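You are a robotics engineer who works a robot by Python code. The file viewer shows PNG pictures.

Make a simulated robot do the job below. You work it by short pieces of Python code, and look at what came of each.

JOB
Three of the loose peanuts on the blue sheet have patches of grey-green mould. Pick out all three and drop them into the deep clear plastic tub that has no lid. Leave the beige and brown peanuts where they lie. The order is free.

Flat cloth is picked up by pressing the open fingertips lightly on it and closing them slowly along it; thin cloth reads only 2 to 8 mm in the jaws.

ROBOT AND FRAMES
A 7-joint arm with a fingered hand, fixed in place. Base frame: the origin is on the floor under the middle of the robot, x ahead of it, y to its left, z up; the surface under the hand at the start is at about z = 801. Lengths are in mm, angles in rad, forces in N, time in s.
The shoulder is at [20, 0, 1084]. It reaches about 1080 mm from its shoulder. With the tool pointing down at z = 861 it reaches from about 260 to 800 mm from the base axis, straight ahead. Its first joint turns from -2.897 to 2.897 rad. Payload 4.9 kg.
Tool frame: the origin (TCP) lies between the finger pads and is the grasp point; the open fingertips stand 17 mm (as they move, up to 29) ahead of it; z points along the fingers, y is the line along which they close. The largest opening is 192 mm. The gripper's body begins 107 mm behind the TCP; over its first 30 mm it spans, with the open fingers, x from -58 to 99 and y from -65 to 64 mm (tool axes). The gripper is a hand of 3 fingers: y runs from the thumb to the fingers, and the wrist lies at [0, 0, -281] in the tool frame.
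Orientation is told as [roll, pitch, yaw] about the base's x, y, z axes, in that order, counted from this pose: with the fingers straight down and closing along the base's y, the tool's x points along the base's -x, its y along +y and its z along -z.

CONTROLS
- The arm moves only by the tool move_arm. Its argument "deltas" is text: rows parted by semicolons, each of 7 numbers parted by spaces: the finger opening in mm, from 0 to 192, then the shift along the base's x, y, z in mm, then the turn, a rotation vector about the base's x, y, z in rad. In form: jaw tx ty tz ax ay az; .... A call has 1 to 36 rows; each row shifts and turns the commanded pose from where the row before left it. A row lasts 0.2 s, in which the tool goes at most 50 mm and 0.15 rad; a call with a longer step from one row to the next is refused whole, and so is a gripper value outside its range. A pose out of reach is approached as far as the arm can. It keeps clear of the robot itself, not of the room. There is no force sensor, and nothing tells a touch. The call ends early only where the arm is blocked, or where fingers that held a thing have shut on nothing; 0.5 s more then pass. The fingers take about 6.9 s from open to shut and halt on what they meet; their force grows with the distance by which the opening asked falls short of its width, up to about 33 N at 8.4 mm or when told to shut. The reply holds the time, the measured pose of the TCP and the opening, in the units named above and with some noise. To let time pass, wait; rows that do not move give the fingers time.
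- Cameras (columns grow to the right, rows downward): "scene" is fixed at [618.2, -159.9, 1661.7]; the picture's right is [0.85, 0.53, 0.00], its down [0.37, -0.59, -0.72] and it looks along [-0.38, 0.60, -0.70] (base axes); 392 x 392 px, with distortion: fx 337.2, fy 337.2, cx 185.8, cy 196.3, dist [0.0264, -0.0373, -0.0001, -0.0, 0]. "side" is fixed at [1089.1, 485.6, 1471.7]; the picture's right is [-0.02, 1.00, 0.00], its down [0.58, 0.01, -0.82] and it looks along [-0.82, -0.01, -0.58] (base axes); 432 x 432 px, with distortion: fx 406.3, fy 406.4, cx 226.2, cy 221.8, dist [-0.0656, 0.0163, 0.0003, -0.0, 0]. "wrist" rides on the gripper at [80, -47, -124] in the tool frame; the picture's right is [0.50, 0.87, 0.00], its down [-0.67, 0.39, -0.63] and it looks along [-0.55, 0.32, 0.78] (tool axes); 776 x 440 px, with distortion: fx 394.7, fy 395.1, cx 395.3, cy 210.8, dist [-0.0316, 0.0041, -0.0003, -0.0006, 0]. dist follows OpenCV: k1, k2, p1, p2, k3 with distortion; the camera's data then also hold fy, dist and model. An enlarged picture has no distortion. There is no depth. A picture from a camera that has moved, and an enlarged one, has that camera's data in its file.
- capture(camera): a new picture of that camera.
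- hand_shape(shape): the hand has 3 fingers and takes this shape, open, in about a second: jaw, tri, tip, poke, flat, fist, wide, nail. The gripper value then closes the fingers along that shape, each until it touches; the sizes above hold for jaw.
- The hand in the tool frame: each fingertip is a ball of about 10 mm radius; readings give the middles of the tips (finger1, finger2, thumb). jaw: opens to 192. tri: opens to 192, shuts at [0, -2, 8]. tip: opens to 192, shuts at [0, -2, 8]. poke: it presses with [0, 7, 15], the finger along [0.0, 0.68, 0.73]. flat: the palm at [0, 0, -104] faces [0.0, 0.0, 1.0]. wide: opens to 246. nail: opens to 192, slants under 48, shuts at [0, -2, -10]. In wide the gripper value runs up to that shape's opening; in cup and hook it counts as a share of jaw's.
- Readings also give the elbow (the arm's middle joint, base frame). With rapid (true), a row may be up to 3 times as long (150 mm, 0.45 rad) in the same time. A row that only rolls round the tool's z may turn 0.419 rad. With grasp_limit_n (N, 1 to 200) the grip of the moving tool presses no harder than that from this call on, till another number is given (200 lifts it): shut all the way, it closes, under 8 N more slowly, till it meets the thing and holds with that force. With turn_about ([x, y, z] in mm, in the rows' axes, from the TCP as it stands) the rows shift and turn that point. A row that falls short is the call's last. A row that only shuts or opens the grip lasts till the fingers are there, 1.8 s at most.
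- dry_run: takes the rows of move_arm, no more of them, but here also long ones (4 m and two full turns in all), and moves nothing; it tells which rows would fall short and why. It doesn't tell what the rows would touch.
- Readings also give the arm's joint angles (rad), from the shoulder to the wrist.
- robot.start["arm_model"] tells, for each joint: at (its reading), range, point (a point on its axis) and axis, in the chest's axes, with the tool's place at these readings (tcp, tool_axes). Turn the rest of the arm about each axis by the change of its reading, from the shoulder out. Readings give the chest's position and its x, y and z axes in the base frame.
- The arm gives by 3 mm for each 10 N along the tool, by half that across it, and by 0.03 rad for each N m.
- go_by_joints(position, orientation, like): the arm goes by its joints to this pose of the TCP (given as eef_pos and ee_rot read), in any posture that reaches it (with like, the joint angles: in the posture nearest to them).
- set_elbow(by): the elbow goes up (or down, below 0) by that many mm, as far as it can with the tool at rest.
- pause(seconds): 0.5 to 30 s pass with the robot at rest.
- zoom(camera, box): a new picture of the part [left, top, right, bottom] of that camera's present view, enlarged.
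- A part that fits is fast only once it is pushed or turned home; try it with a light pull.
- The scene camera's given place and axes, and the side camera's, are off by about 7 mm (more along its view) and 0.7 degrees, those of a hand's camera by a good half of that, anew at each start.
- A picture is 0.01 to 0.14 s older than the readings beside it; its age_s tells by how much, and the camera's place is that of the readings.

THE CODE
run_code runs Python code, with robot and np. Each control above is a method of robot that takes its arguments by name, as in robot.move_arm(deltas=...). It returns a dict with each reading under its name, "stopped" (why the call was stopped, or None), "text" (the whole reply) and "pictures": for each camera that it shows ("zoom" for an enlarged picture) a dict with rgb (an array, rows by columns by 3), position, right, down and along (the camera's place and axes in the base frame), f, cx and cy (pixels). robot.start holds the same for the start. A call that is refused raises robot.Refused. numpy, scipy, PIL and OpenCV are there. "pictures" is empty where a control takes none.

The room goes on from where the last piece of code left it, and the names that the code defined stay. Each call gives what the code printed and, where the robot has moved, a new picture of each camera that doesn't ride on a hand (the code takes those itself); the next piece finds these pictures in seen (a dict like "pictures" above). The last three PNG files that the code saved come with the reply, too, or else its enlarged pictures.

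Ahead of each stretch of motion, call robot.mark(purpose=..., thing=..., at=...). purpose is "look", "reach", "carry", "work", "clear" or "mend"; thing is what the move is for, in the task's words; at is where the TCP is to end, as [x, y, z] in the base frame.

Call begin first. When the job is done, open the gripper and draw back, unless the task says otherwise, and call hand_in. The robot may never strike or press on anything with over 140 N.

Request:
begin()

```text
The code runs in /workdir/runs/start0.
time_s: 0.0
eef_pos: [171.3, 516.8, 1170.3]
ee_rot: [0.0, 0.001, 0.0]
width: 192.0
shape: jaw
fingertips: [[90.7, 52.7, 7.5], [-91.2, 52.7, 8.1], [-0.1, -105.4, 8.3]]
joint angles: [-1.412, 0.143, 0.122, 1.34, 0.0, 1.536, -0.159]
elbow: [39.7, 108.1, 1424.2]
chest position: [-0.5, -0.2, 1083.4]
chest axes: [[1.0, 0.0004, 0.0], [-0.0004, 1.0, -0.0001], [0.0, 0.0001, 1.0]]
at 0 s; pictures: scene, side
```

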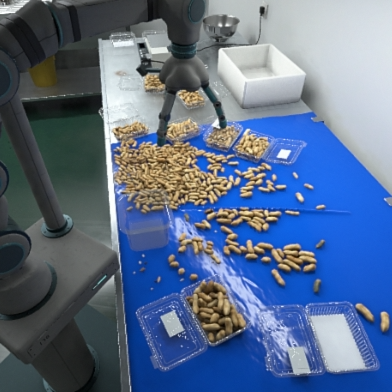

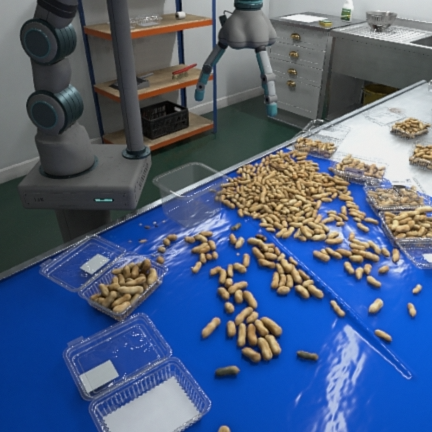

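```python
from PIL import Image
import cv2
print(robot.start.keys())
print(robot.start['text'])
for k,p in robot.start['pictures'].items():
    print(k,{a:b for a,b in p.items() if a!='rgb'})
def sv(p,name):
    Image.fromarray(np.asarray(p['rgb']).astype(np.uint8)).save(name)
r=robot.zoom(camera='side',box=[180,260,340,420]); print(r['text']); z1=r['pictures']['zoom']; print(z1['rgb'].shape,{a:b for a,b in z1.items() if a!='rgb'}); sv(z1,'a.png')
r=robot.zoom(camera='scene',box=[220,170,380,330]); z2=r['pictures']['zoom']; sv(z2,'b.png')
r=robot.capture(camera='wrist'); w0=r['pictures']['wrist']; sv(w0,'c.png');print({a:b for a,b in w0.items() if a!='rgb'})
```

```text
dict_keys(['stopped', 'text', 'time_s', 'eef_pos', 'ee_rot', 'width', 'shape', 'fingertips', 'joint angles', 'elbow', 'chest position', 'chest axes', 'pictures', 'arm_model'])
time_s: 0.0
eef_pos: [171.3, 516.8, 1170.3]
ee_rot: [0.0, 0.001, 0.0]
width: 192.0
shape: jaw
fingertips: [[90.7, 52.7, 7.5], [-91.2, 52.7, 8.1], [-0.1, -105.4, 8.3]]
joint angles: [-1.412, 0.143, 0.122, 1.34, 0.0, 1.536, -0.159]
elbow: [39.7, 108.1, 1424.2]
chest position: [-0.5, -0.2, 1083.4]
chest axes: [[1.0, 0.0004, 0.0], [-0.0004, 1.0, -0.0001], [0.0, 0.0001, 1.0]]
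scene {'position': array([ 618.2, -159.9, 1661.7]), 'right': array([0.8453, 0.5343, 0.    ]), 'down': array([ 0.3734, -0.5907, -0.7153]), 'along': array([-0.3822,  0.6047, -0.6988]), 'f': 337.2, 'cx': 185.8, 'cy': 196.3, 'fy': 337.2, 'dist': array([ 0.0264, -0.0373, -0.0001, -0.    ,  0.    ]), 'model': 'radial', 'age_s': 0.034}
wrist {'position': array([  89.5,  469.7, 1294.4]), 'right': array([-5.007e-01,  8.656e-01, -4.000e-04]), 'down': array([0.6708, 0.3883, 0.6318]), 'along': array([ 0.5471,  0.3161, -0.7751]), 'f': 394.7, 'cx': 395.3, 'cy': 210.8, 'fy': 395.1, 'dist': array([-0.0316,  0.0041, -0.0003, -0.0006,  0.    ]), 'model': 'radial', 'age_s': 0.043}
side {'position': array([1089.1,  485.6, 1471.7]), 'right': array([-0.0163,  0.9999,  0.    ]), 'down': array([ 0.579 ,  0.0094, -0.8153]), 'along': array([-0.8152, -0.0133, -0.5791]), 'f': 406.3, 'cx': 226.2, 'cy': 221.8, 'fy': 406.4, 'dist': array([-0.0656,  0.0163,  0.0003, -0.    ,  0.    ]), 'model': 'radial', 'age_s': 0.036}
2.64 times; it has an f, cx and cy of its own
(432, 432, 3) {'position': array([1089.1,  485.6, 1471.7]), 'right': array([-0.0163,  0.9999,  0.    ]), 'down': array([ 0.579 ,  0.0094, -0.8153]), 'along': array([-0.8152, -0.0133, -0.5791]), 'f': 1071.0, 'cx': 124.9, 'cy': -100.8, 'age_s': 0.036}
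{'position': array([  89.5,  469.7, 1294.4]), 'right': array([-5.007e-01,  8.656e-01, -4.000e-04]), 'down': array([0.6708, 0.3883, 0.6318]), 'along': array([ 0.5471,  0.3161, -0.7751]), 'f': 394.7, 'cx': 395.3, 'cy': 210.8, 'fy': 395.1, 'dist': array([-0.0316,  0.0041, -0.0003, -0.0006,  0.    ]), 'model': 'radial', 'age_s': 0.043}
at 0 s; pictures: a.png, b.png, c.png
```

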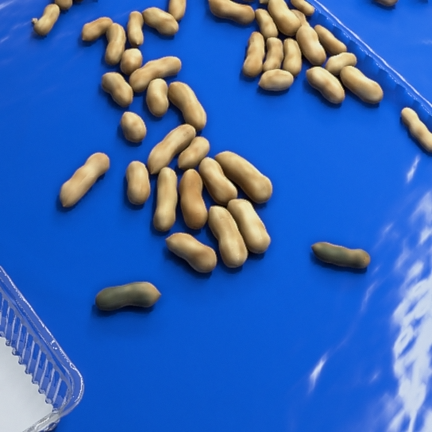

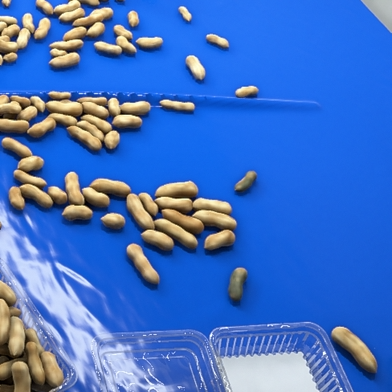

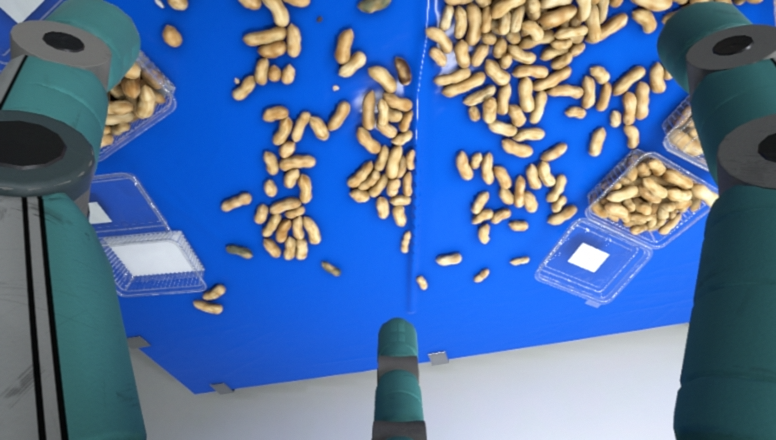

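```python
def zm(cam,box,name=None,up=2):
    p=robot.zoom(camera=cam,box=box)['pictures']['zoom']
    if name:
        im=Image.fromarray(np.asarray(p['rgb']).astype(np.uint8)); im=im.resize((im.width*up,im.height*up),Image.LANCZOS); im.save(name)
    return p
za=zm('side',[200,195,290,285],'a.png')
zb=zm('scene',[160,185,240,265],'b.png')
zc=zm('wrist',[290,0,470,102],'c.png',1)
```

```text
at 0 s; pictures: a.png, b.png, c.png
```

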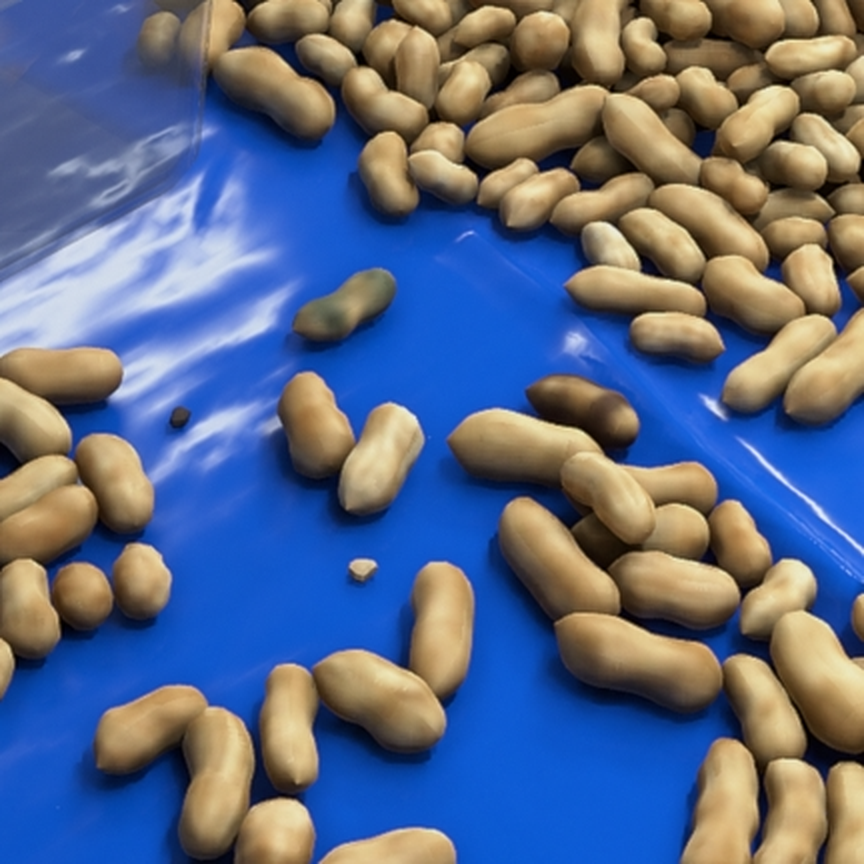

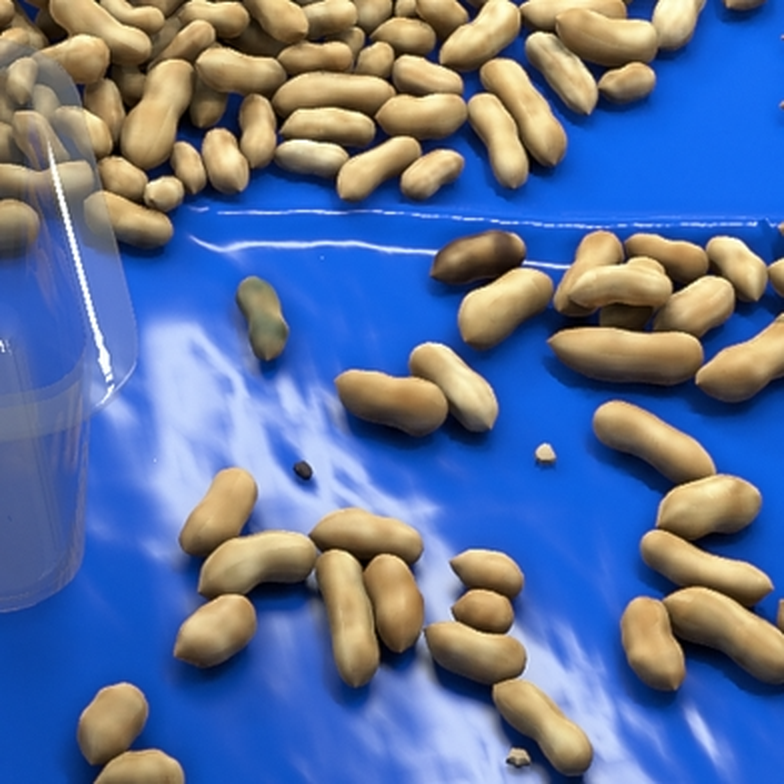

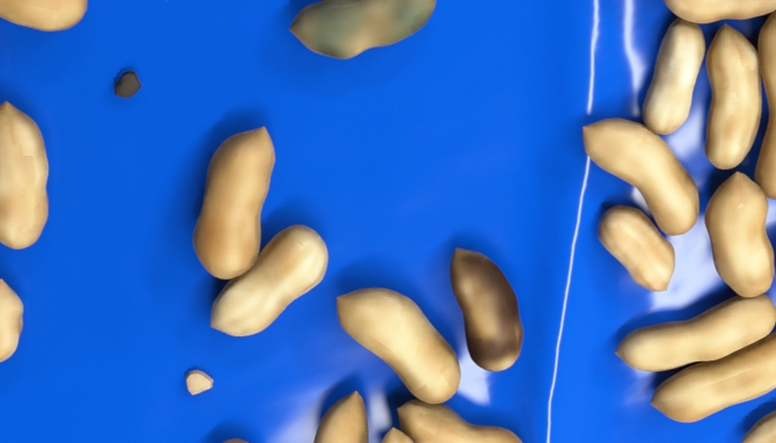

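```python
def tile(ps,name):
    ims=[np.asarray(p['rgb']).astype(np.uint8) for p in ps]
    H=max(i.shape[0] for i in ims)
    ims=[np.pad(i,((0,H-i.shape[0]),(0,0),(0,0))) for i in ims]
    Image.fromarray(np.hstack(ims)).save(name)
    print([i.shape for i in ims])
S=[zm('side',b) for b in ([191,335,263,407],[272,320,344,392],[200,191,272,263])]
C=[zm('scene',b) for b in ([285,253,350,318],[288,212,353,277],[155,185,220,250])]
W=[zm('wrist',b) for b in ([174,214,304,288],[266,232,396,306])]
tile(S,'a.png');tile(C,'b.png');tile(W,'c.png')
```

```text
[(432, 432, 3), (432, 432, 3), (432, 432, 3)]
[(392, 392, 3), (392, 392, 3), (392, 392, 3)]
[(443, 776, 3), (443, 776, 3)]
at 0 s; pictures: a.png, b.png, c.png
```

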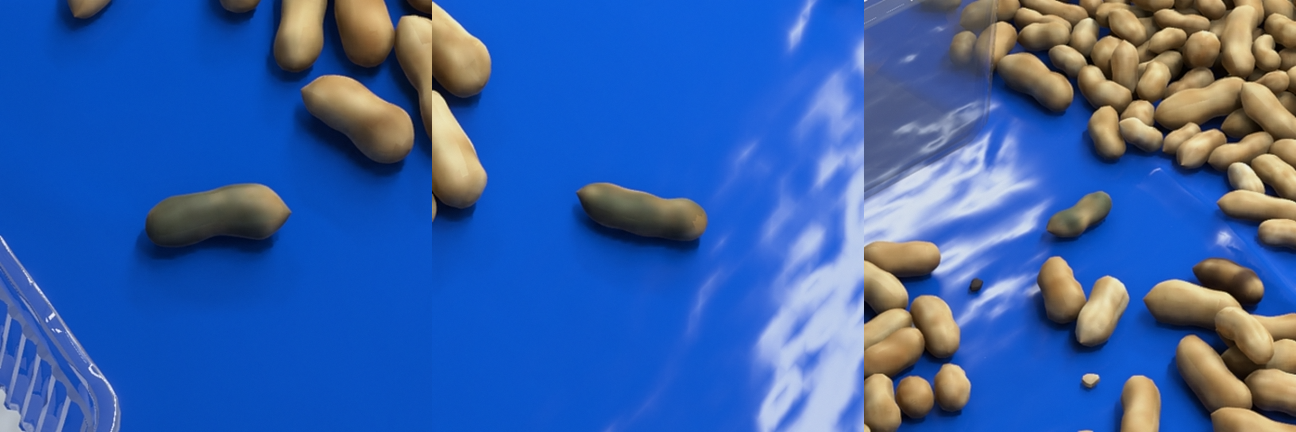

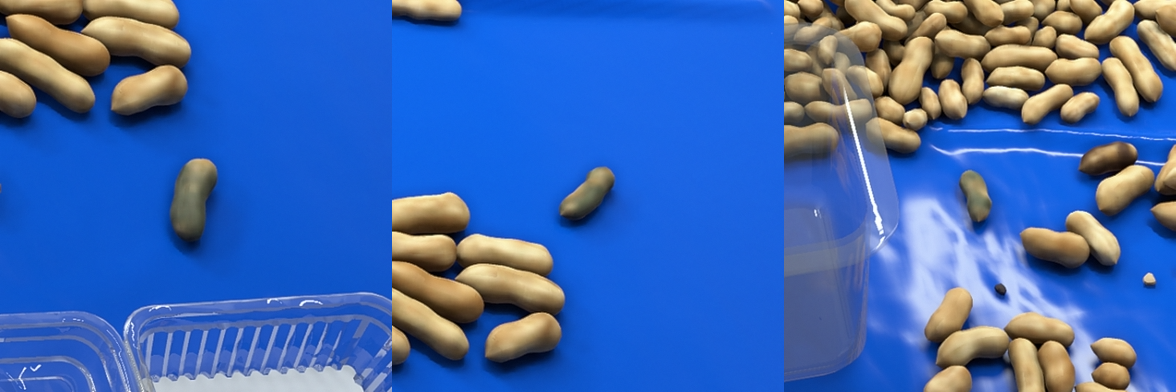

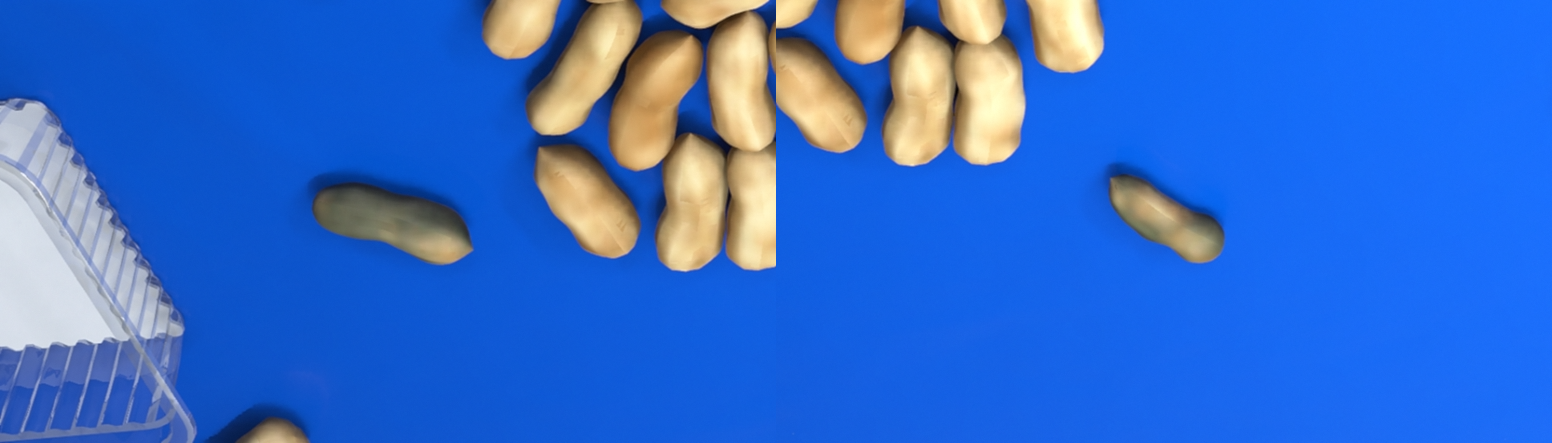

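```python
def ray(p,u,v):
    fy=p.get('fy',p['f'])
    x=(u-p['cx'])/p['f']; y=(v-p['cy'])/fy
    if 'dist' in p:
        K=np.array([[p['f'],0,p['cx']],[0,fy,p['cy']],[0,0,1.]])
        x,y=cv2.undistortPoints(np.array([[[u,v]]],float),K,np.array(p['dist'],float))[0,0]
    d=x*np.array(p['right'])+y*np.array(p['down'])+np.array(p['along'])
    return np.array(p['position'],float),d/np.linalg.norm(d)
def onz(p,u,v,z):
    o,d=ray(p,u,v); return o+d*(z-o[2])/d[2]
def tri(*obs):
    A=np.zeros((3,3));b=np.zeros(3);rs=[ray(*o) for o in obs]
    for o,d in rs:
        M=np.eye(3)-np.outer(d,d);A+=M;b+=M@o
    X=np.linalg.solve(A,b)
    return X.round(1),[round(float(np.linalg.norm(np.cross(X-o,d))),1) for o,d in rs]
def proj(p,X):
    d=np.array(X,float)-p['position']; c=np.array([d@p['right'],d@p['down'],d@p['along']])
    x,y=c[:2]/c[2]
    if 'dist' in p:
        k=p['dist'];r2=x*x+y*y;s=1+k[0]*r2+k[1]*r2*r2;x*=s;y*=s
    return np.array([p['cx']+p['f']*x,p['cy']+p.get('fy',p['f'])*y])
np.set_printoptions(precision=3,suppress=True)
obs={
'A_tip':[(S[0],291,212),(C[0],201,159),(W[0],473,250)],
'A_c':[(S[0],218,215),(C[0],194,200),(W[0],392,223)],
'A_end':[(S[0],146,226),(C[0],186,240),(W[0],313,204)],
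'B_tip':[(S[1],577-432,193),(C[1],560-392,215),(W[1],1111-776,178)],
'B_c':[(S[1],643-432,212),(C[1],587-392,194),(W[1],1167-776,219)],
'B_end':[(S[1],707-432,223),(C[1],609-392,169),(W[1],1218-776,253)],
'C_tip':[(S[2],1047-864,231),(C[2],978-784,222),(zc,290,30)],
'C_c':[(S[2],1080-864,214),(C[2],975-784,196),(zc,362,20)],
'C_end':[(S[2],1108-864,196),(C[2],971-784,171)],
'grit':[(S[2],976-864,285),(C[2],1000-784,289),(zc,127,84)],
'crumb':[(S[2],1091-864,380),(C[2],1149-784,279),(zc,199,382)],
}
for k,o in obs.items():
    print(k,tri(*o),[onz(*a,810)[:2].round(1) for a in o])
ts=zm('side',[140,145,240,245],'a.png'); tc=zm('scene',[100,170,190,260],'b.png')
print(robot.start['arm_model'])
```

```text
A_tip (array([648.3, 500. , 810.4]), [10.1, 11.6, 3.2]) [array([636.5, 503.5]), array([657.4, 491.7]), array([645.5, 502.3])]
A_c (array([650.7, 476.5, 810.1]), [11.3, 12.7, 3.4]) [array([637.9, 480.4]), array([661.2, 468. ]), array([646.3, 478.2])]
A_end (array([654.4, 454.1, 809.7]), [10.9, 12.3, 3.2]) [array([642.2, 457.8]), array([664.3, 445.4]), array([650.1, 456. ])]
B_tip (array([606.1, 611.5, 807.1]), [10.9, 13.2, 4.9]) [array([594.9, 614. ]), array([617.5, 599.9]), array([597.7, 613.2])]
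B_c (array([613.6, 632.6, 807.5]), [10.9, 13.6, 5.3]) [array([602. , 634.8]), array([625.3, 620.9]), array([605.8, 635. ])]
B_end (array([618.5, 652.6, 809.4]), [10.7, 13.3, 5.3]) [array([605.9, 655.2]), array([630.3, 643.6]), array([612. , 654.8])]
C_tip (array([205.3, 482.8, 807. ]), [9.1, 13.5, 7.0]) [array([194. , 482.9]), array([221.6, 476. ]), array([197.5, 482.7])]
C_c (array([193.6, 497.9, 808.1]), [9.2, 13.8, 7.1]) [array([180.6, 498. ]), array([209.8, 491.6]), array([186. , 497.9])]
C_end (array([197.5, 505.4, 823.7]), [8.7, 8.7]) [array([166.1, 511.1]), array([197.7, 506.6])]
grit (array([239.9, 451. , 802.6]), [9.0, 13.0, 6.6]) [array([234.8, 451.7]), array([257.2, 441.7]), array([230.8, 451.1])]
crumb (array([305.5, 501.6, 802.5]), [9.7, 13.0, 6.2]) [array([299.3, 502.2]), array([321.7, 490.8]), array([295.6, 501.6])]
{'at': [-1.41267, 0.14242, 0.1227, 1.34076, 0.0, 1.53572, -0.15848], 'range': [[-2.86234, 2.86234], [-1.46608, 2.05949], [-0.45379, 1.65806], [0.03491, 2.56563], [-2.86234, 2.86234], [-2.00713, 2.00713], [-3.00197, 3.00197]], 'point': [[20.0, -0.1, -173.2], [20.0, -0.1, 0.2], [24.0, 25.2, 179.3], [37.5, 109.7, 343.5], [58.9, 244.2, 378.3], [171.4, 516.1, 368.3], [171.4, 516.1, 298.3]], 'axis': [[0.0, 0.0001, -1.0], [-0.9875, 0.1574, 0.0], [-0.9875, 0.1574, 0.0], [-0.9875, 0.1574, 0.0], [0.1573, 0.9869, -0.035], [-0.9875, 0.1574, -0.0001], [0.0001, 0.0002, -1.0]], 'slides': [False, False, False, False, False, False, False], 'tcp': [171.4, 516.2, 87.2], 'tool_axes': [[-1.0, -0.0003, -0.0001], [-0.0003, 1.0, 0.0002], [0.0001, 0.0002, -1.0]]}
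at 0 s; pictures: a.png, b.png
```

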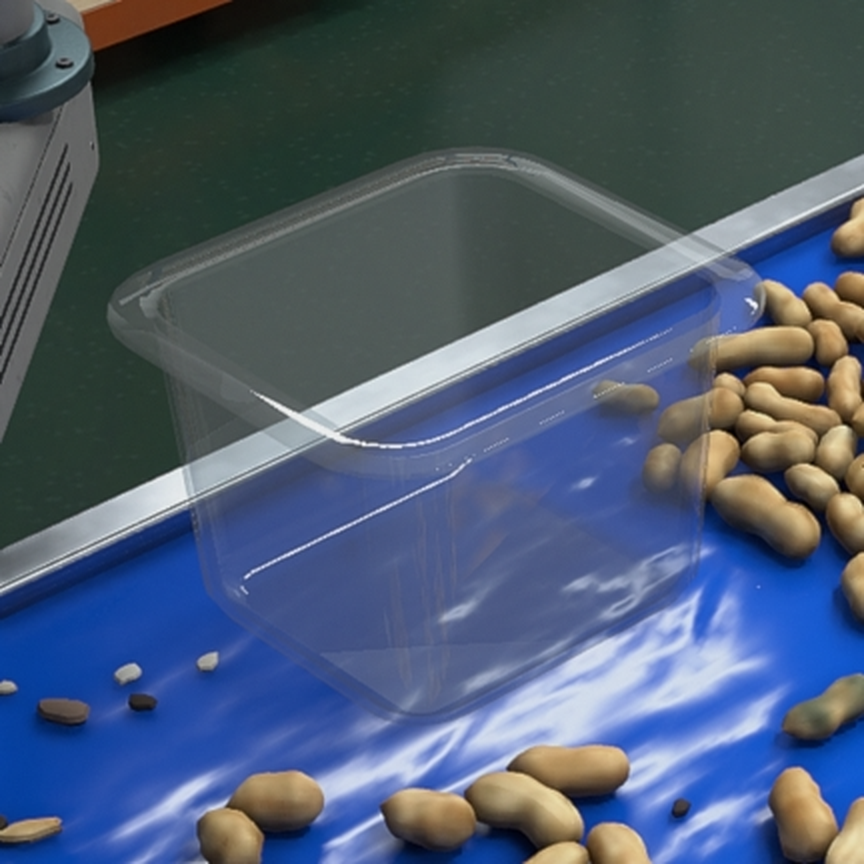

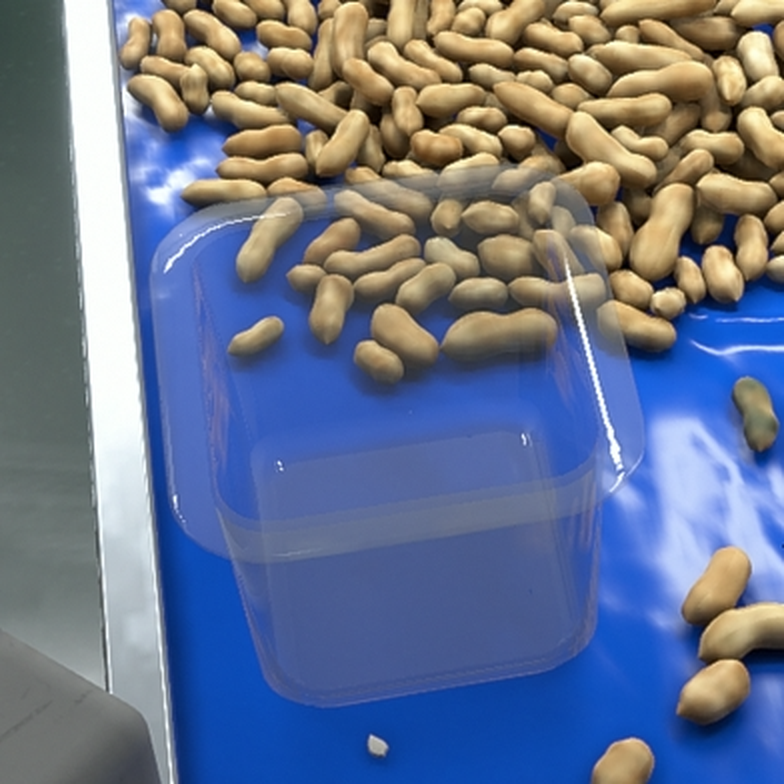

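```python
from scipy.spatial.transform import Rotation as Rot
R0=np.diag([-1.,1,-1])
def Rtool(rpy): return Rot.from_euler('xyz',rpy).as_matrix()@R0
st=robot.start
tips=[np.array(st['eef_pos'])+Rtool(st['ee_rot'])@np.array(t) for t in st['fingertips']]
print(tips)
FT={}
for cam,h,name in (('side',36,'a.png'),('scene',33,'b.png'),('wrist',65,'c.png')):
    ps=[]
    for t in tips:
        u,v=proj(st['pictures'][cam],t); 
        H,Wd=st['pictures'][cam]['rgb'].shape[:2]
        l=int(np.clip(u-h,0,Wd-2*h)); tp=int(np.clip(v-h,0,H-2*h))
        p=zm(cam,[l,tp,l+2*h,tp+2*h]); 
        q=dict(p); im=np.ascontiguousarray(p['rgb']).astype(np.uint8).copy()
        uv=proj(p,t); rr=10*p['f']/((t-p['position'])@p['along'])
        cv2.circle(im,tuple(int(round(a)) for a in uv),int(round(rr)),(255,0,0),1); q['rgb']=im; ps.append(q); FT.setdefault(cam,[]).append(p)
        print(cam,uv,rr)
    tile(ps,name)
```

```text
[array([  80.593,  569.5  , 1162.891]), array([ 262.492,  569.5  , 1162.109]), array([ 171.392,  411.4  , 1162.   ])]
side [218.61  218.955] 23.742540713301437
side [216.811 222.697] 28.060395515509985
side [219.234 218.857] 25.689051874689863
[(432, 432, 3), (432, 432, 3), (432, 432, 3)]
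scene [200.847 195.481] 20.17164569350517
scene [197.481 196.122] 21.67396565853956
scene [199.194 195.586] 23.16432330598096
[(392, 392, 3), (392, 392, 3), (392, 392, 3)]
wrist [383.723 204.352] 100.26719742653356
wrist [390.97  221.164] 58.12979211020434
wrist [392.252 194.523] 100.21889290211904
[(443, 776, 3), (443, 776, 3), (443, 776, 3)]
at 0 s; pictures: a.png, b.png
```

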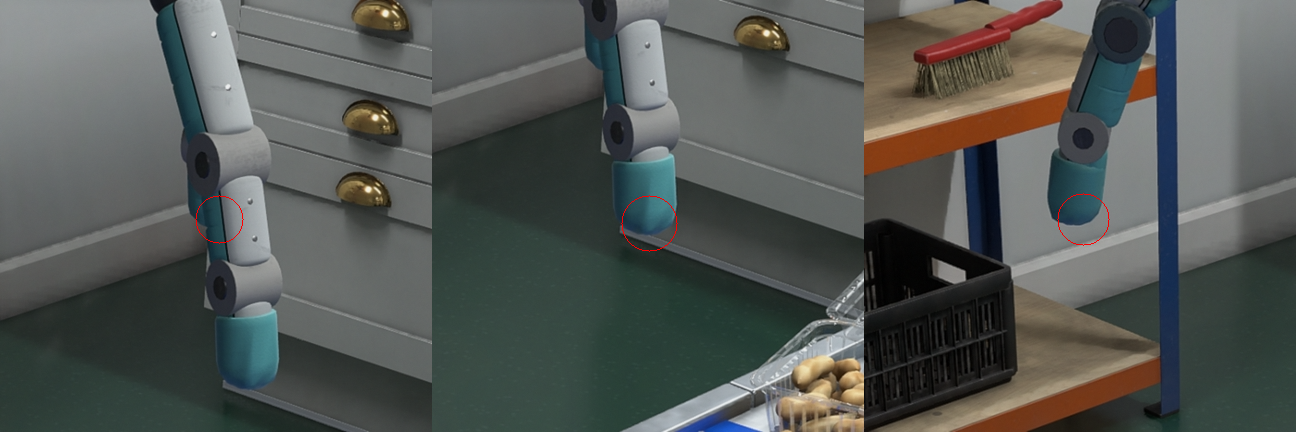

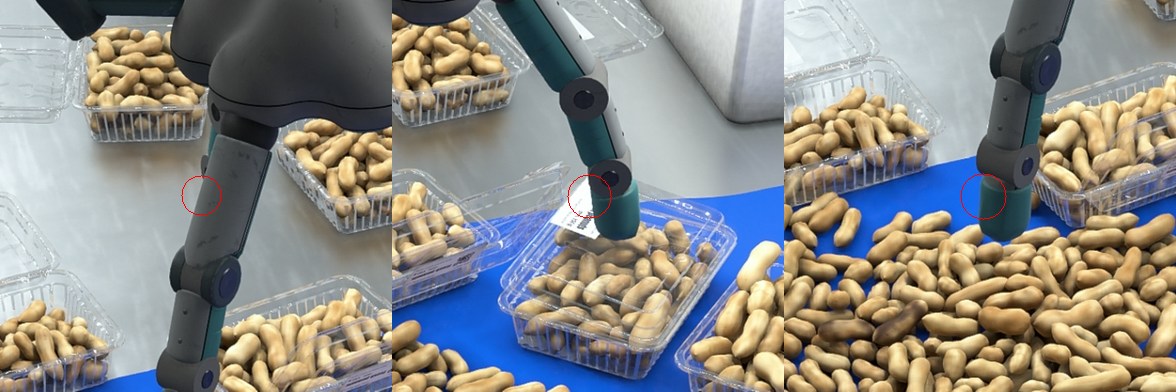

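View /workdir/runs/start0/c.png

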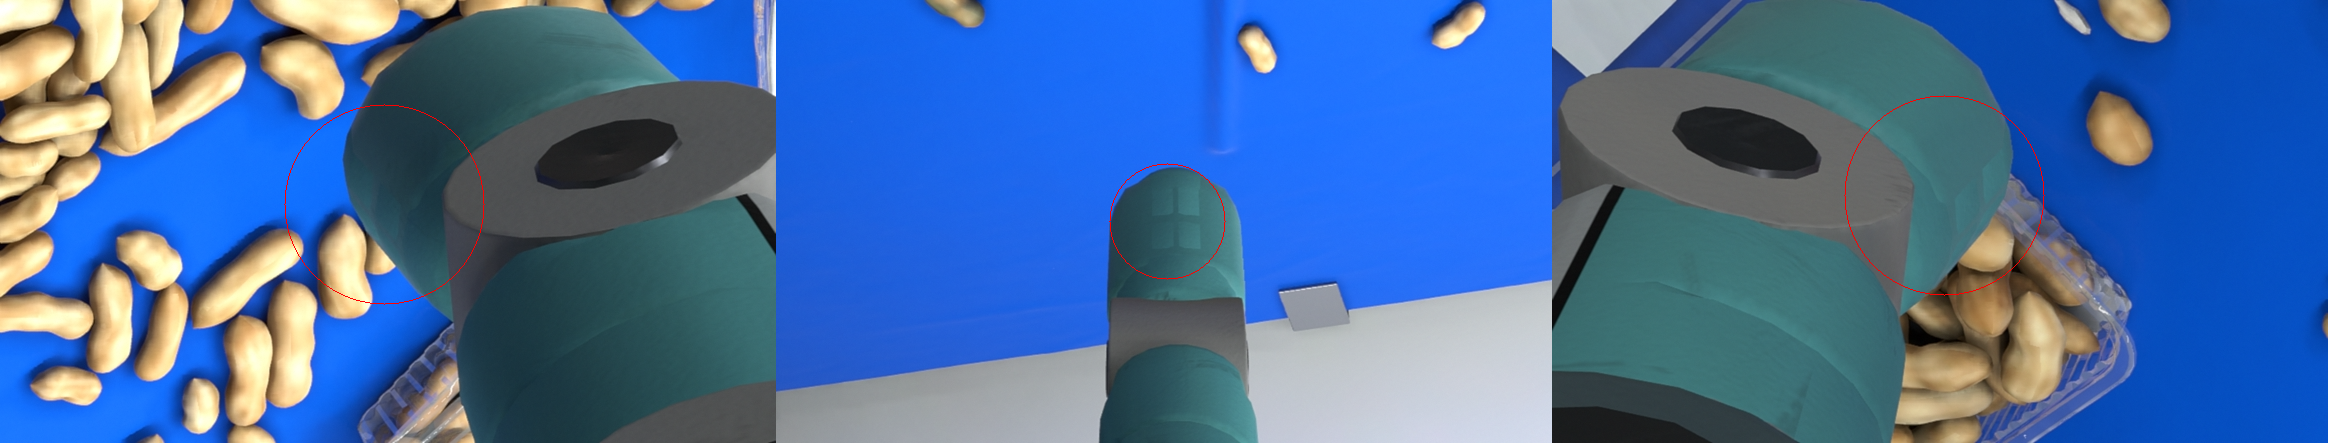

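```python
from scipy.optimize import least_squares
def camname(p):
    for k in ('scene','side'):
        if np.linalg.norm(p['position']-st['pictures'][k]['position'])<1: return k
    return 'wrist'
CI={'scene':0,'side':1,'wrist':2}
def corr(p,par):
    c=par[6*CI[camname(p)]:][:6]
    M=np.array([p['right'],p['down'],p['along']]).T
    M2=M@Rot.from_rotvec(c[3:]).as_matrix()
    q=dict(p); q['position']=p['position']+M@c[:3]; q['right'],q['down'],q['along']=M2.T
    return q
known=[(FT['side'][1],213,208,tips[1],1.5),(FT['side'][2],210,200,tips[2],1.5),
(FT['scene'][1],225,218,tips[1],1.5),(FT['scene'][2],218,218,tips[2],1.5),
(FT['wrist'][1],399,226,tips[1],1.5),(FT['wrist'][0],444,180,tips[0],3),(FT['wrist'][2],360,170,tips[2],3)]
zpri={'grit':(803,2),'crumb':(803,2)}
def perr(p,u,v,X):
    o,d=ray(p,u,v); e=(X-o)-d*((X-o)@d); return e
def BA():
    keys=list(obs)
    x0=np.r_[np.zeros(18),np.concatenate([tri(*obs[k])[0] for k in keys])]
    def res(x):
        r=[]
        for i,s in enumerate((1,1,.55)):
            r+=list(x[6*i:6*i+3]/(np.array([4,4,7])*s))+list(x[6*i+3:6*i+6]/(0.008*s))
        for p,u,v,X,s in known: r+=list(perr(corr(p,x),u,v,X)/s)
        for j,k in enumerate(keys):
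            X=x[18+3*j:21+3*j]
            for p,u,v in obs[k]: r+=list(perr(corr(p,x),u,v,X)/(1.5 if 'end' in k else 0.8))
            if k in zpri: r.append((X[2]-zpri[k][0])/zpri[k][1])
        return np.array(r)
    s=least_squares(res,x0,x_scale=np.r_[np.tile([1,1,1,.001,.001,.001],3),np.ones(len(x0)-18)])
    print('cost',s.cost); print(s.x[:18].reshape(3,6))
    for k in keys: print(k,tri(*[(corr(p,s.x),u,v) for p,u,v in obs[k]]))
    return s.x[:18]
par=BA()
tsc,tcc=corr(ts,par),corr(tc,par)
rim_s=np.array([(108,315),(125,277),(280,208),(430,152),(480,147),(530,160),(650,215),(745,265),(767,300),(745,335),(600,405),(460,467),(400,478),(340,465),(230,402),(125,345)])/2
rim_c=np.array([(150,270),(165,230),(215,203),(360,182),(510,163),(560,175),(595,220),(620,330),(645,440),(630,485),(580,512),(420,538),(270,563),(210,553),(175,515),(160,390)])/2
for z in (890,900,910,920,930):
    for p,rim in ((tsc,rim_s),(tcc,rim_c)):
        P=np.array([onz(p,u,v,z)[:2] for u,v in rim],np.float32)
        print(z,[np.round(a,1) for a in cv2.minAreaRect(P)])
```

```text
cost 11.070315075531672
[[ 0.806 -4.371  3.518  0.007 -0.012 -0.009]
 [-1.738  0.283 -0.258 -0.006  0.004  0.002]
 [-0.95   0.829  7.063 -0.001  0.001  0.003]]
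A_tip (array([642.5, 503.9, 810.4]), [0.5, 0.9, 0.7])
A_c (array([645. , 480.5, 810. ]), [0.9, 0.8, 0.3])
A_end (array([648.8, 458.2, 809.6]), [0.6, 0.7, 0.2])
B_tip (array([600. , 614.7, 807.4]), [0.1, 0.1, 0.1])
B_c (array([607.5, 635.8, 807.9]), [0.4, 0.0, 0.4])
B_end (array([612.3, 655.7, 809.7]), [0.6, 0.9, 0.5])
C_tip (array([201.7, 485.5, 807.1]), [0.1, 0.2, 0.1])
C_c (array([190. , 500.5, 808.1]), [0.1, 0.1, 0.1])
C_end (array([178.9, 513.6, 810.5]), [0.1, 0.1])
grit (array([236.2, 454. , 802.7]), [0.1, 0.4, 0.4])
crumb (array([301.2, 504.5, 803. ]), [0.1, 0.3, 0.2])
890 [array([ 75.3, 370.6]), array([176.9, 181.4]), np.float64(46.7)]
890 [array([103.2, 392.3]), array([167.2, 182.7]), np.float64(44.7)]
900 [array([ 92.7, 372.5]), array([173.9, 178.3]), np.float64(46.7)]
900 [array([109.9, 385.2]), array([165. , 180.3]), np.float64(44.7)]
910 [array([110.2, 374.5]), array([170.9, 175.2]), np.float64(46.7)]
910 [array([116.5, 378.2]), array([162.8, 178. ]), np.float64(44.7)]
920 [array([127.6, 376.4]), array([167.8, 172.1]), np.float64(46.7)]
920 [array([123.1, 371.1]), array([160.7, 175.6]), np.float64(44.7)]
930 [array([145. , 378.4]), array([164.8, 168.9]), np.float64(46.7)]
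930 [array([129.8, 364. ]), array([158.5, 173.2]), np.float64(44.7)]
at 0 s; pictures: none, as the robot has not moved
```

```python
h1=zm('scene',[125,35,215,125],'a.png'); h2=zm('side',[180,0,300,120],'b.png')
campos=st['pictures']['wrist']['position']
print(proj(corr(h1,par),campos)*2,proj(corr(h2,par),campos)*2, h1['f']*2/((campos-h1['position'])@h1['along']))
def Rlean(yaw,lean,az):
    # tool tip leans outward toward azimuth az
    ax=np.array([np.sin(az),-np.cos(az),0.])
    return Rot.from_rotvec(ax*lean)*Rot.from_euler('z',yaw)
d2r=np.pi/180
p0=np.array(st['eef_pos'])
def dr(P,R,w=40):
    d=np.array(P)-p0; rv=R.as_rotvec()
    print(P,robot.dry_run(deltas=f"{w} "+" ".join(f"{a:.4f}" for a in np.r_[d,rv]))['text'])
dr([190,500,822],Rlean(9*d2r,0,0))
dr([645,480,822],Rlean(-22*d2r,0,0))
dr([640,480,822],Rlean(-22*d2r,0,0))
dr([607,636,822],Rlean(43*d2r,0,0))
for l in (18,20,22,25): dr([609,642,822],Rlean(43*d2r,l*d2r,73*d2r))
```

```text
[182.088 359.593] [326.165 216.807] 3.504882617642942
[190, 500, 822] every row is in reach
fingertips at the last pose, as now bent (base frame): [[92.0, 538.0, 814.0], [272.0, 566.0, 814.0], [207.0, 395.0, 814.0]]
[645, 480, 822] every row is in reach
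fingertips at the last pose, as now bent (base frame): [[581.0, 563.0, 814.0], [749.0, 495.0, 814.0], [605.0, 381.0, 814.0]]
[640, 480, 822] every row is in reach
fingertips at the last pose, as now bent (base frame): [[576.0, 563.0, 814.0], [744.0, 495.0, 814.0], [600.0, 381.0, 814.0]]
[607, 636, 822] would fall short: row 1 (row 1: the arm is stretched; short by 116.0 mm and 0.157 rad; no clear posture reaches the last pose from here; it does with the tool turned by [0.349, -0.384, 0.0] rad about the base axes)
fingertips at the last pose, as now bent (base frame): [[504.0, 612.0, 814.0], [637.0, 736.0, 814.0], [679.0, 558.0, 814.0]]
[609, 642, 822] every row is in reach
fingertips at the last pose, as now bent (base frame): [[508.0, 623.0, 799.0], [639.0, 740.0, 847.0], [683.0, 569.0, 798.0]]
[609, 642, 822] every row is in reach
fingertips at the last pose, as now bent (base frame): [[508.0, 624.0, 797.0], [638.0, 739.0, 851.0], [683.0, 570.0, 797.0]]
[609, 642, 822] every row is in reach
fingertips at the last pose, as now bent (base frame): [[508.0, 625.0, 795.0], [638.0, 738.0, 854.0], [683.0, 571.0, 795.0]]
[609, 642, 822] every row is in reach
fingertips at the last pose, as now bent (base frame): [[509.0, 626.0, 793.0], [638.0, 736.0, 860.0], [684.0, 572.0, 793.0]]
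at 0 s; pictures: scene, side, a.png, b.png
```

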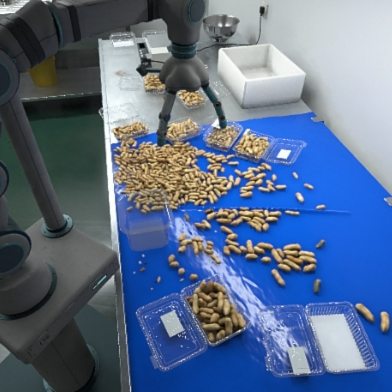

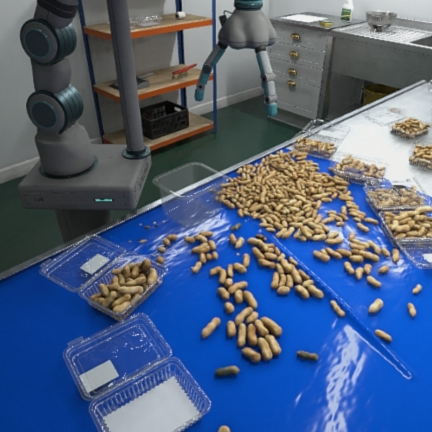

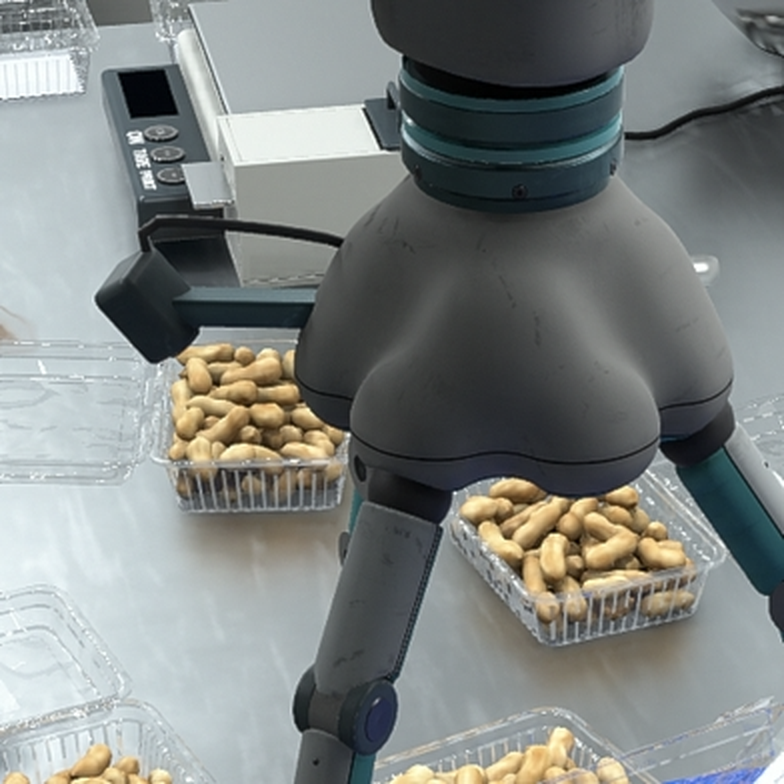

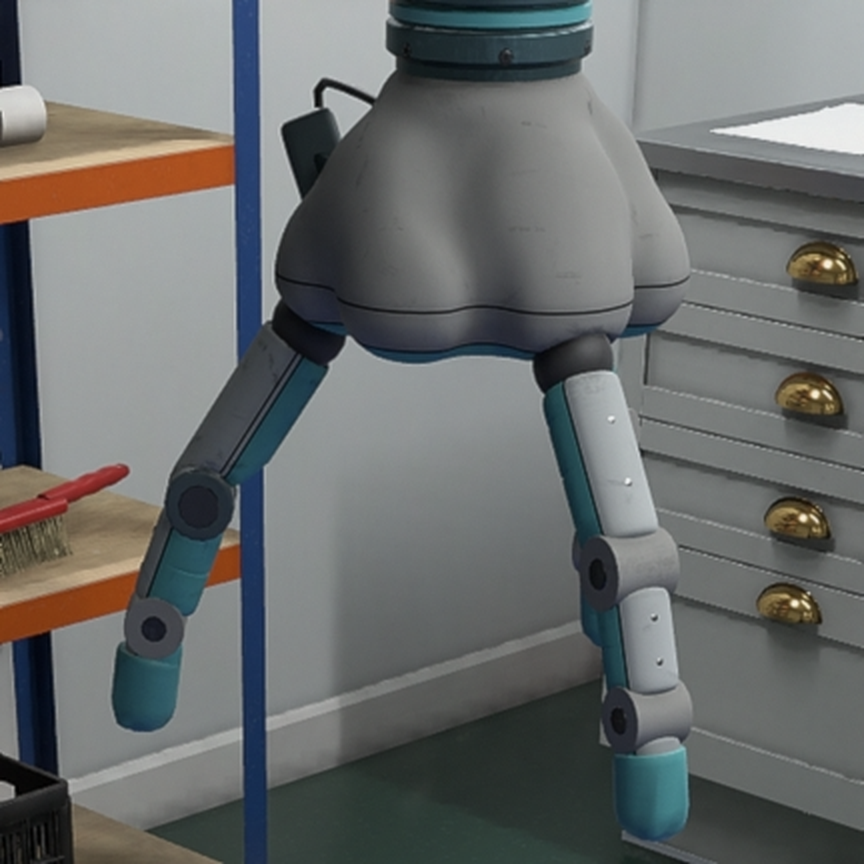

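```python
cur={'P':np.array([171.4,516.4,1170.6]),'R':Rot.identity(),'w':192.}
last=st
def rows_from(poses):
    P,R=cur['P'],cur['R']; out=[]
    for w,Q,S_ in poses:
        d=Q-P; rv=(S_*R.inv()).as_rotvec()
        out.append(f"{w:.1f} "+" ".join(f"{a:.3f}" for a in d)+" "+" ".join(f"{a:.5f}" for a in rv)); P,R=Q,S_
    return "; ".join(out)
def show(r):
    print({k:r[k] for k in ('stopped','time_s','eef_pos','ee_rot','width','fingertips','joint angles')})
    print('tips',np.array([np.array(r['eef_pos'])+Rtool(r['ee_rot'])@np.array(t) for t in r['fingertips']]).round(1).tolist())
def run(poses,**kw):
    global last
    r=robot.move_arm(deltas=rows_from(poses),**kw); last=r
    cur['w'],cur['P'],cur['R']=poses[-1]
    show(r); return r
def sm(t): return 0.5-0.5*np.cos(np.pi*np.clip(t,0,1))
def slerp(R1,R2,s): return Rot.from_rotvec((R2*R1.inv()).as_rotvec()*s)*R1
def line(P,R,w,n,start=None,wn=None):
    w0,P0,R1=start or (cur['w'],cur['P'],cur['R']); P=np.array(P,float); wn=wn or n
    return [(w0+(w-w0)*min(1,i/wn),P0+(P-P0)*sm(i/n),slerp(R1,R,sm(i/n))) for i in range(1,n+1)]
def u(a): return np.array([np.cos(a*d2r),np.sin(a*d2r),0])
PC=np.array([190,500.2,808.]); RC=Rlean(9*d2r,0,0)
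T=PC-4*u(39); T[2]=875
robot.mark(purpose='reach',thing='mouldy peanut beside the tub',at=[float(T[0]),float(T[1]),826.])
r=run(line(T,RC,44,30,wn=24))
wp=robot.capture(camera='wrist')['pictures']['wrist']; sv(wp,'a.png')
print(proj(corr(wp,par),PC))
s1=zm('side',[170,130,300,260],'b.png')
```

```text
{'stopped': None, 'time_s': 6.7, 'eef_pos': [186.0, 498.3, 876.1], 'ee_rot': [0.004, 0.003, 0.153], 'width': 44.3, 'fingertips': [[26.9, 15.4, 7.0], [-27.4, 15.4, 7.0], [0.0, -31.2, 7.8]], 'joint angles': [-1.377, 0.182, 0.414, 1.651, 0.005, 0.895, -0.351]}
tips [[157.0, 509.4, 869.2], [210.7, 517.7, 869.1], [190.7, 467.5, 868.2]]
[394.578 122.805]
at 7 s; pictures: scene, side, a.png, b.png
```

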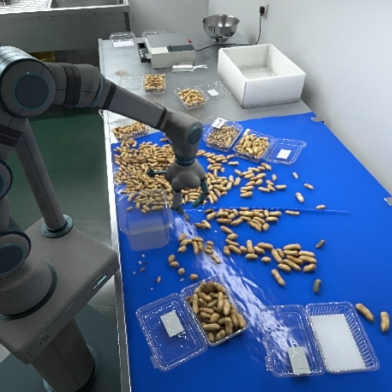

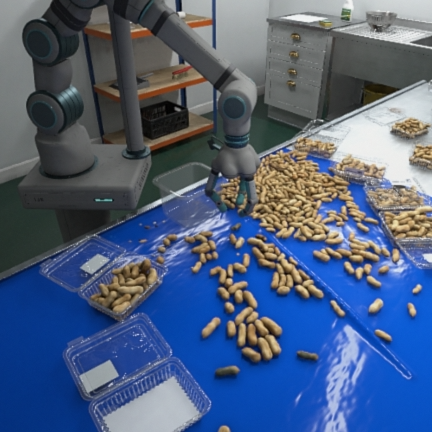

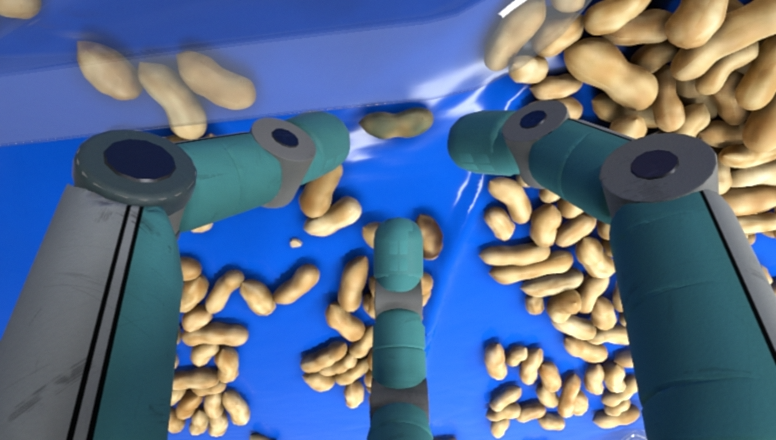

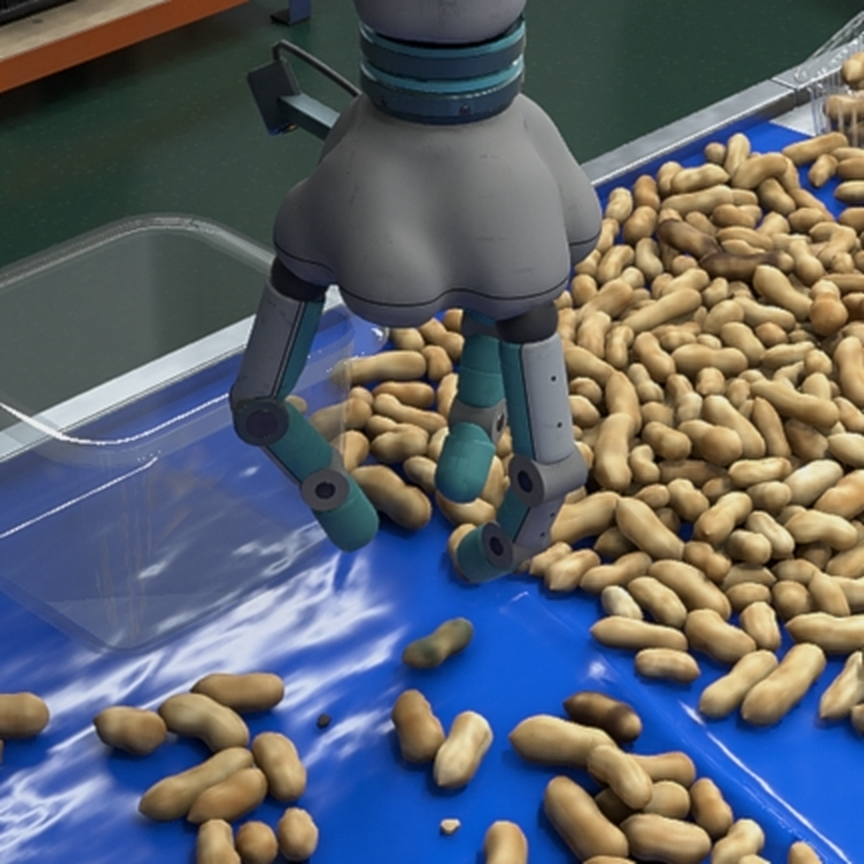

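```python
k1=zm('wrist',[40,60,340,230],'a.png',1)
k2=zm('scene',[150,160,215,225],'b.png')
k3=zm('wrist',[300,80,500,270],'c.png',1)
print(k3['rgb'].shape)
wc=corr(wp,par)
print('knuckle cap',tri((wc,138,160),(corr(s1,par),262/2,421/2)))
for z in (910,915,920):
    P=np.array([onz(wc,a,b,z) for a,b in ((0,146),(200,123),(400,99))]); print(z,P.round(1).tolist())
for z in (915,920,925,930): print(z,onz(wc,138,160,z),onz(corr(s1,par),131,210.5,z))
```

```text
(443, 776, 3)
knuckle cap (array([191.3, 427.6, 917. ]), [2.3, 2.3])
910 [[215.6, 395.2, 910.0], [178.7, 432.3, 910.0], [145.1, 465.2, 910.0]]
915 [[209.8, 397.9, 915.0], [175.1, 432.8, 915.0], [143.5, 463.8, 915.0]]
920 [[204.0, 400.7, 920.0], [171.5, 433.3, 920.0], [141.9, 462.4, 920.0]]
915 [193.502 424.843 915.   ] [188.759 429.681 915.   ]
920 [188.722 425.879 920.   ] [196.85  430.168 920.   ]
925 [183.943 426.916 925.   ] [204.941 430.655 925.   ]
930 [179.164 427.952 930.   ] [213.032 431.141 930.   ]
at 7 s; pictures: a.png, b.png, c.png
```

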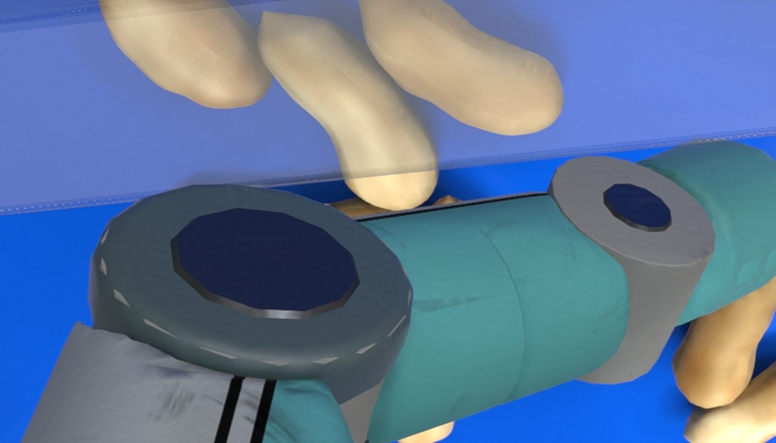

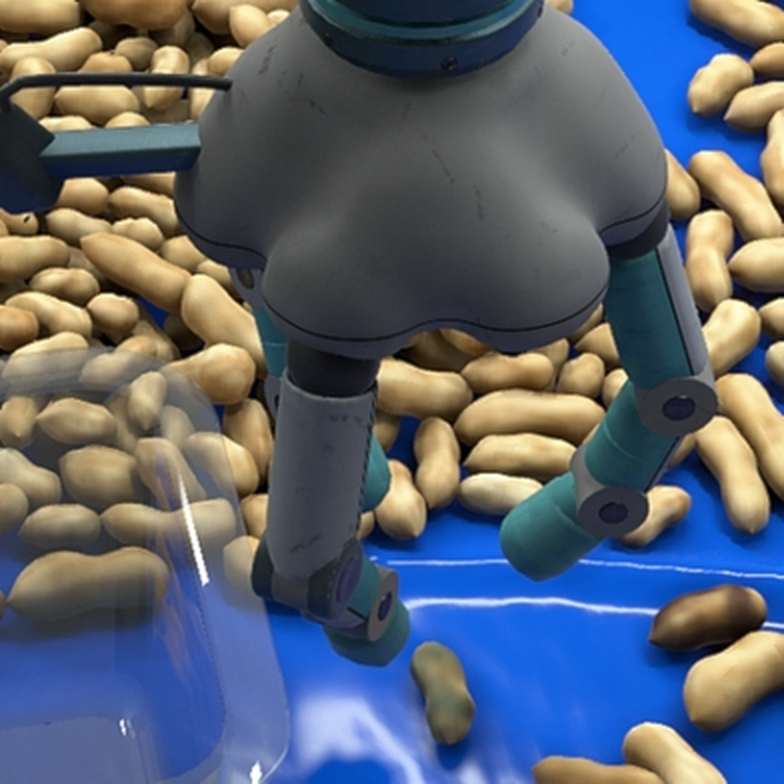

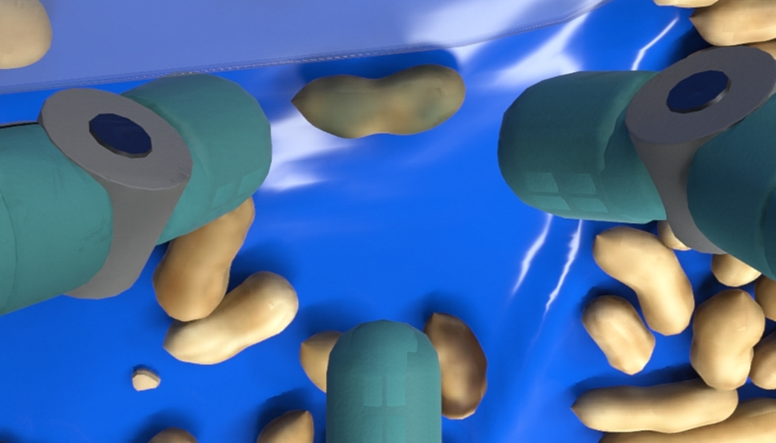

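```python
s1c,k2c=corr(s1,par),corr(k2,par)
print('thumb knuckle outer cap',tri((s1c,131,210.5),(k2c,174,288)))
print('thumb distal outer cap',tri((s1c,324/2,490/2),(k2c,385/2,603/2)))
print('f2 knuckle cap',tri((s1c,526/2,481/2),(k2c,679/2,406/2)))
print('f2 distal cap',tri((s1c,493/2,545/2),(k2c,613/2,511/2)))
print('thumb tip',tri((s1c,352/2,524/2),(k2c,372/2,628/2)),'f2 tip',tri((s1c,480/2,556/2),(k2c,537/2,543/2)))
k3c=corr(k3,par)
print('C tip',tri((k3c,292,101),(corr(S[2],par),183,231),(corr(C[2],par),194,222)), onz(k3c,292,101,807),onz(k3c,466,90,808),onz(k3c,380,105,808))
ts2=zm('side',[140,145,240,245]); tc2=zm('scene',[100,170,190,260])
def diffim(a,b):
    return {'rgb':np.clip(np.abs(a['rgb'].astype(float)-b['rgb'].astype(float))*4,0,255)}
tile([ts,ts2,diffim(ts,ts2)],'a.png'); tile([tc,tc2,diffim(tc,tc2)],'b.png')
```

```text
thumb knuckle outer cap (array([207.4, 430.7, 926.3]), [0.2, 0.2])
thumb distal outer cap (array([202.5, 454.4, 892.1]), [0.3, 0.3])
f2 knuckle cap (array([244.8, 531.3, 924.2]), [0.1, 0.1])
f2 distal cap (array([232.3, 520.4, 886.9]), [0.4, 0.4])
thumb tip (array([191. , 464.8, 867.7]), [0.3, 0.3]) f2 tip (array([211.2, 516.2, 866.9]), [0.2, 0.2])
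C tip (array([201.9, 485.7, 807.2]), [0.4, 0.3, 0.1]) [202.022 486.122 807.   ] [175.523 514.32  808.   ] [190.156 501.768 808.   ]
[(432, 432, 3), (432, 432, 3), (432, 432, 3)]
[(392, 392, 3), (392, 392, 3), (392, 392, 3)]
at 7 s; pictures: a.png, b.png
```

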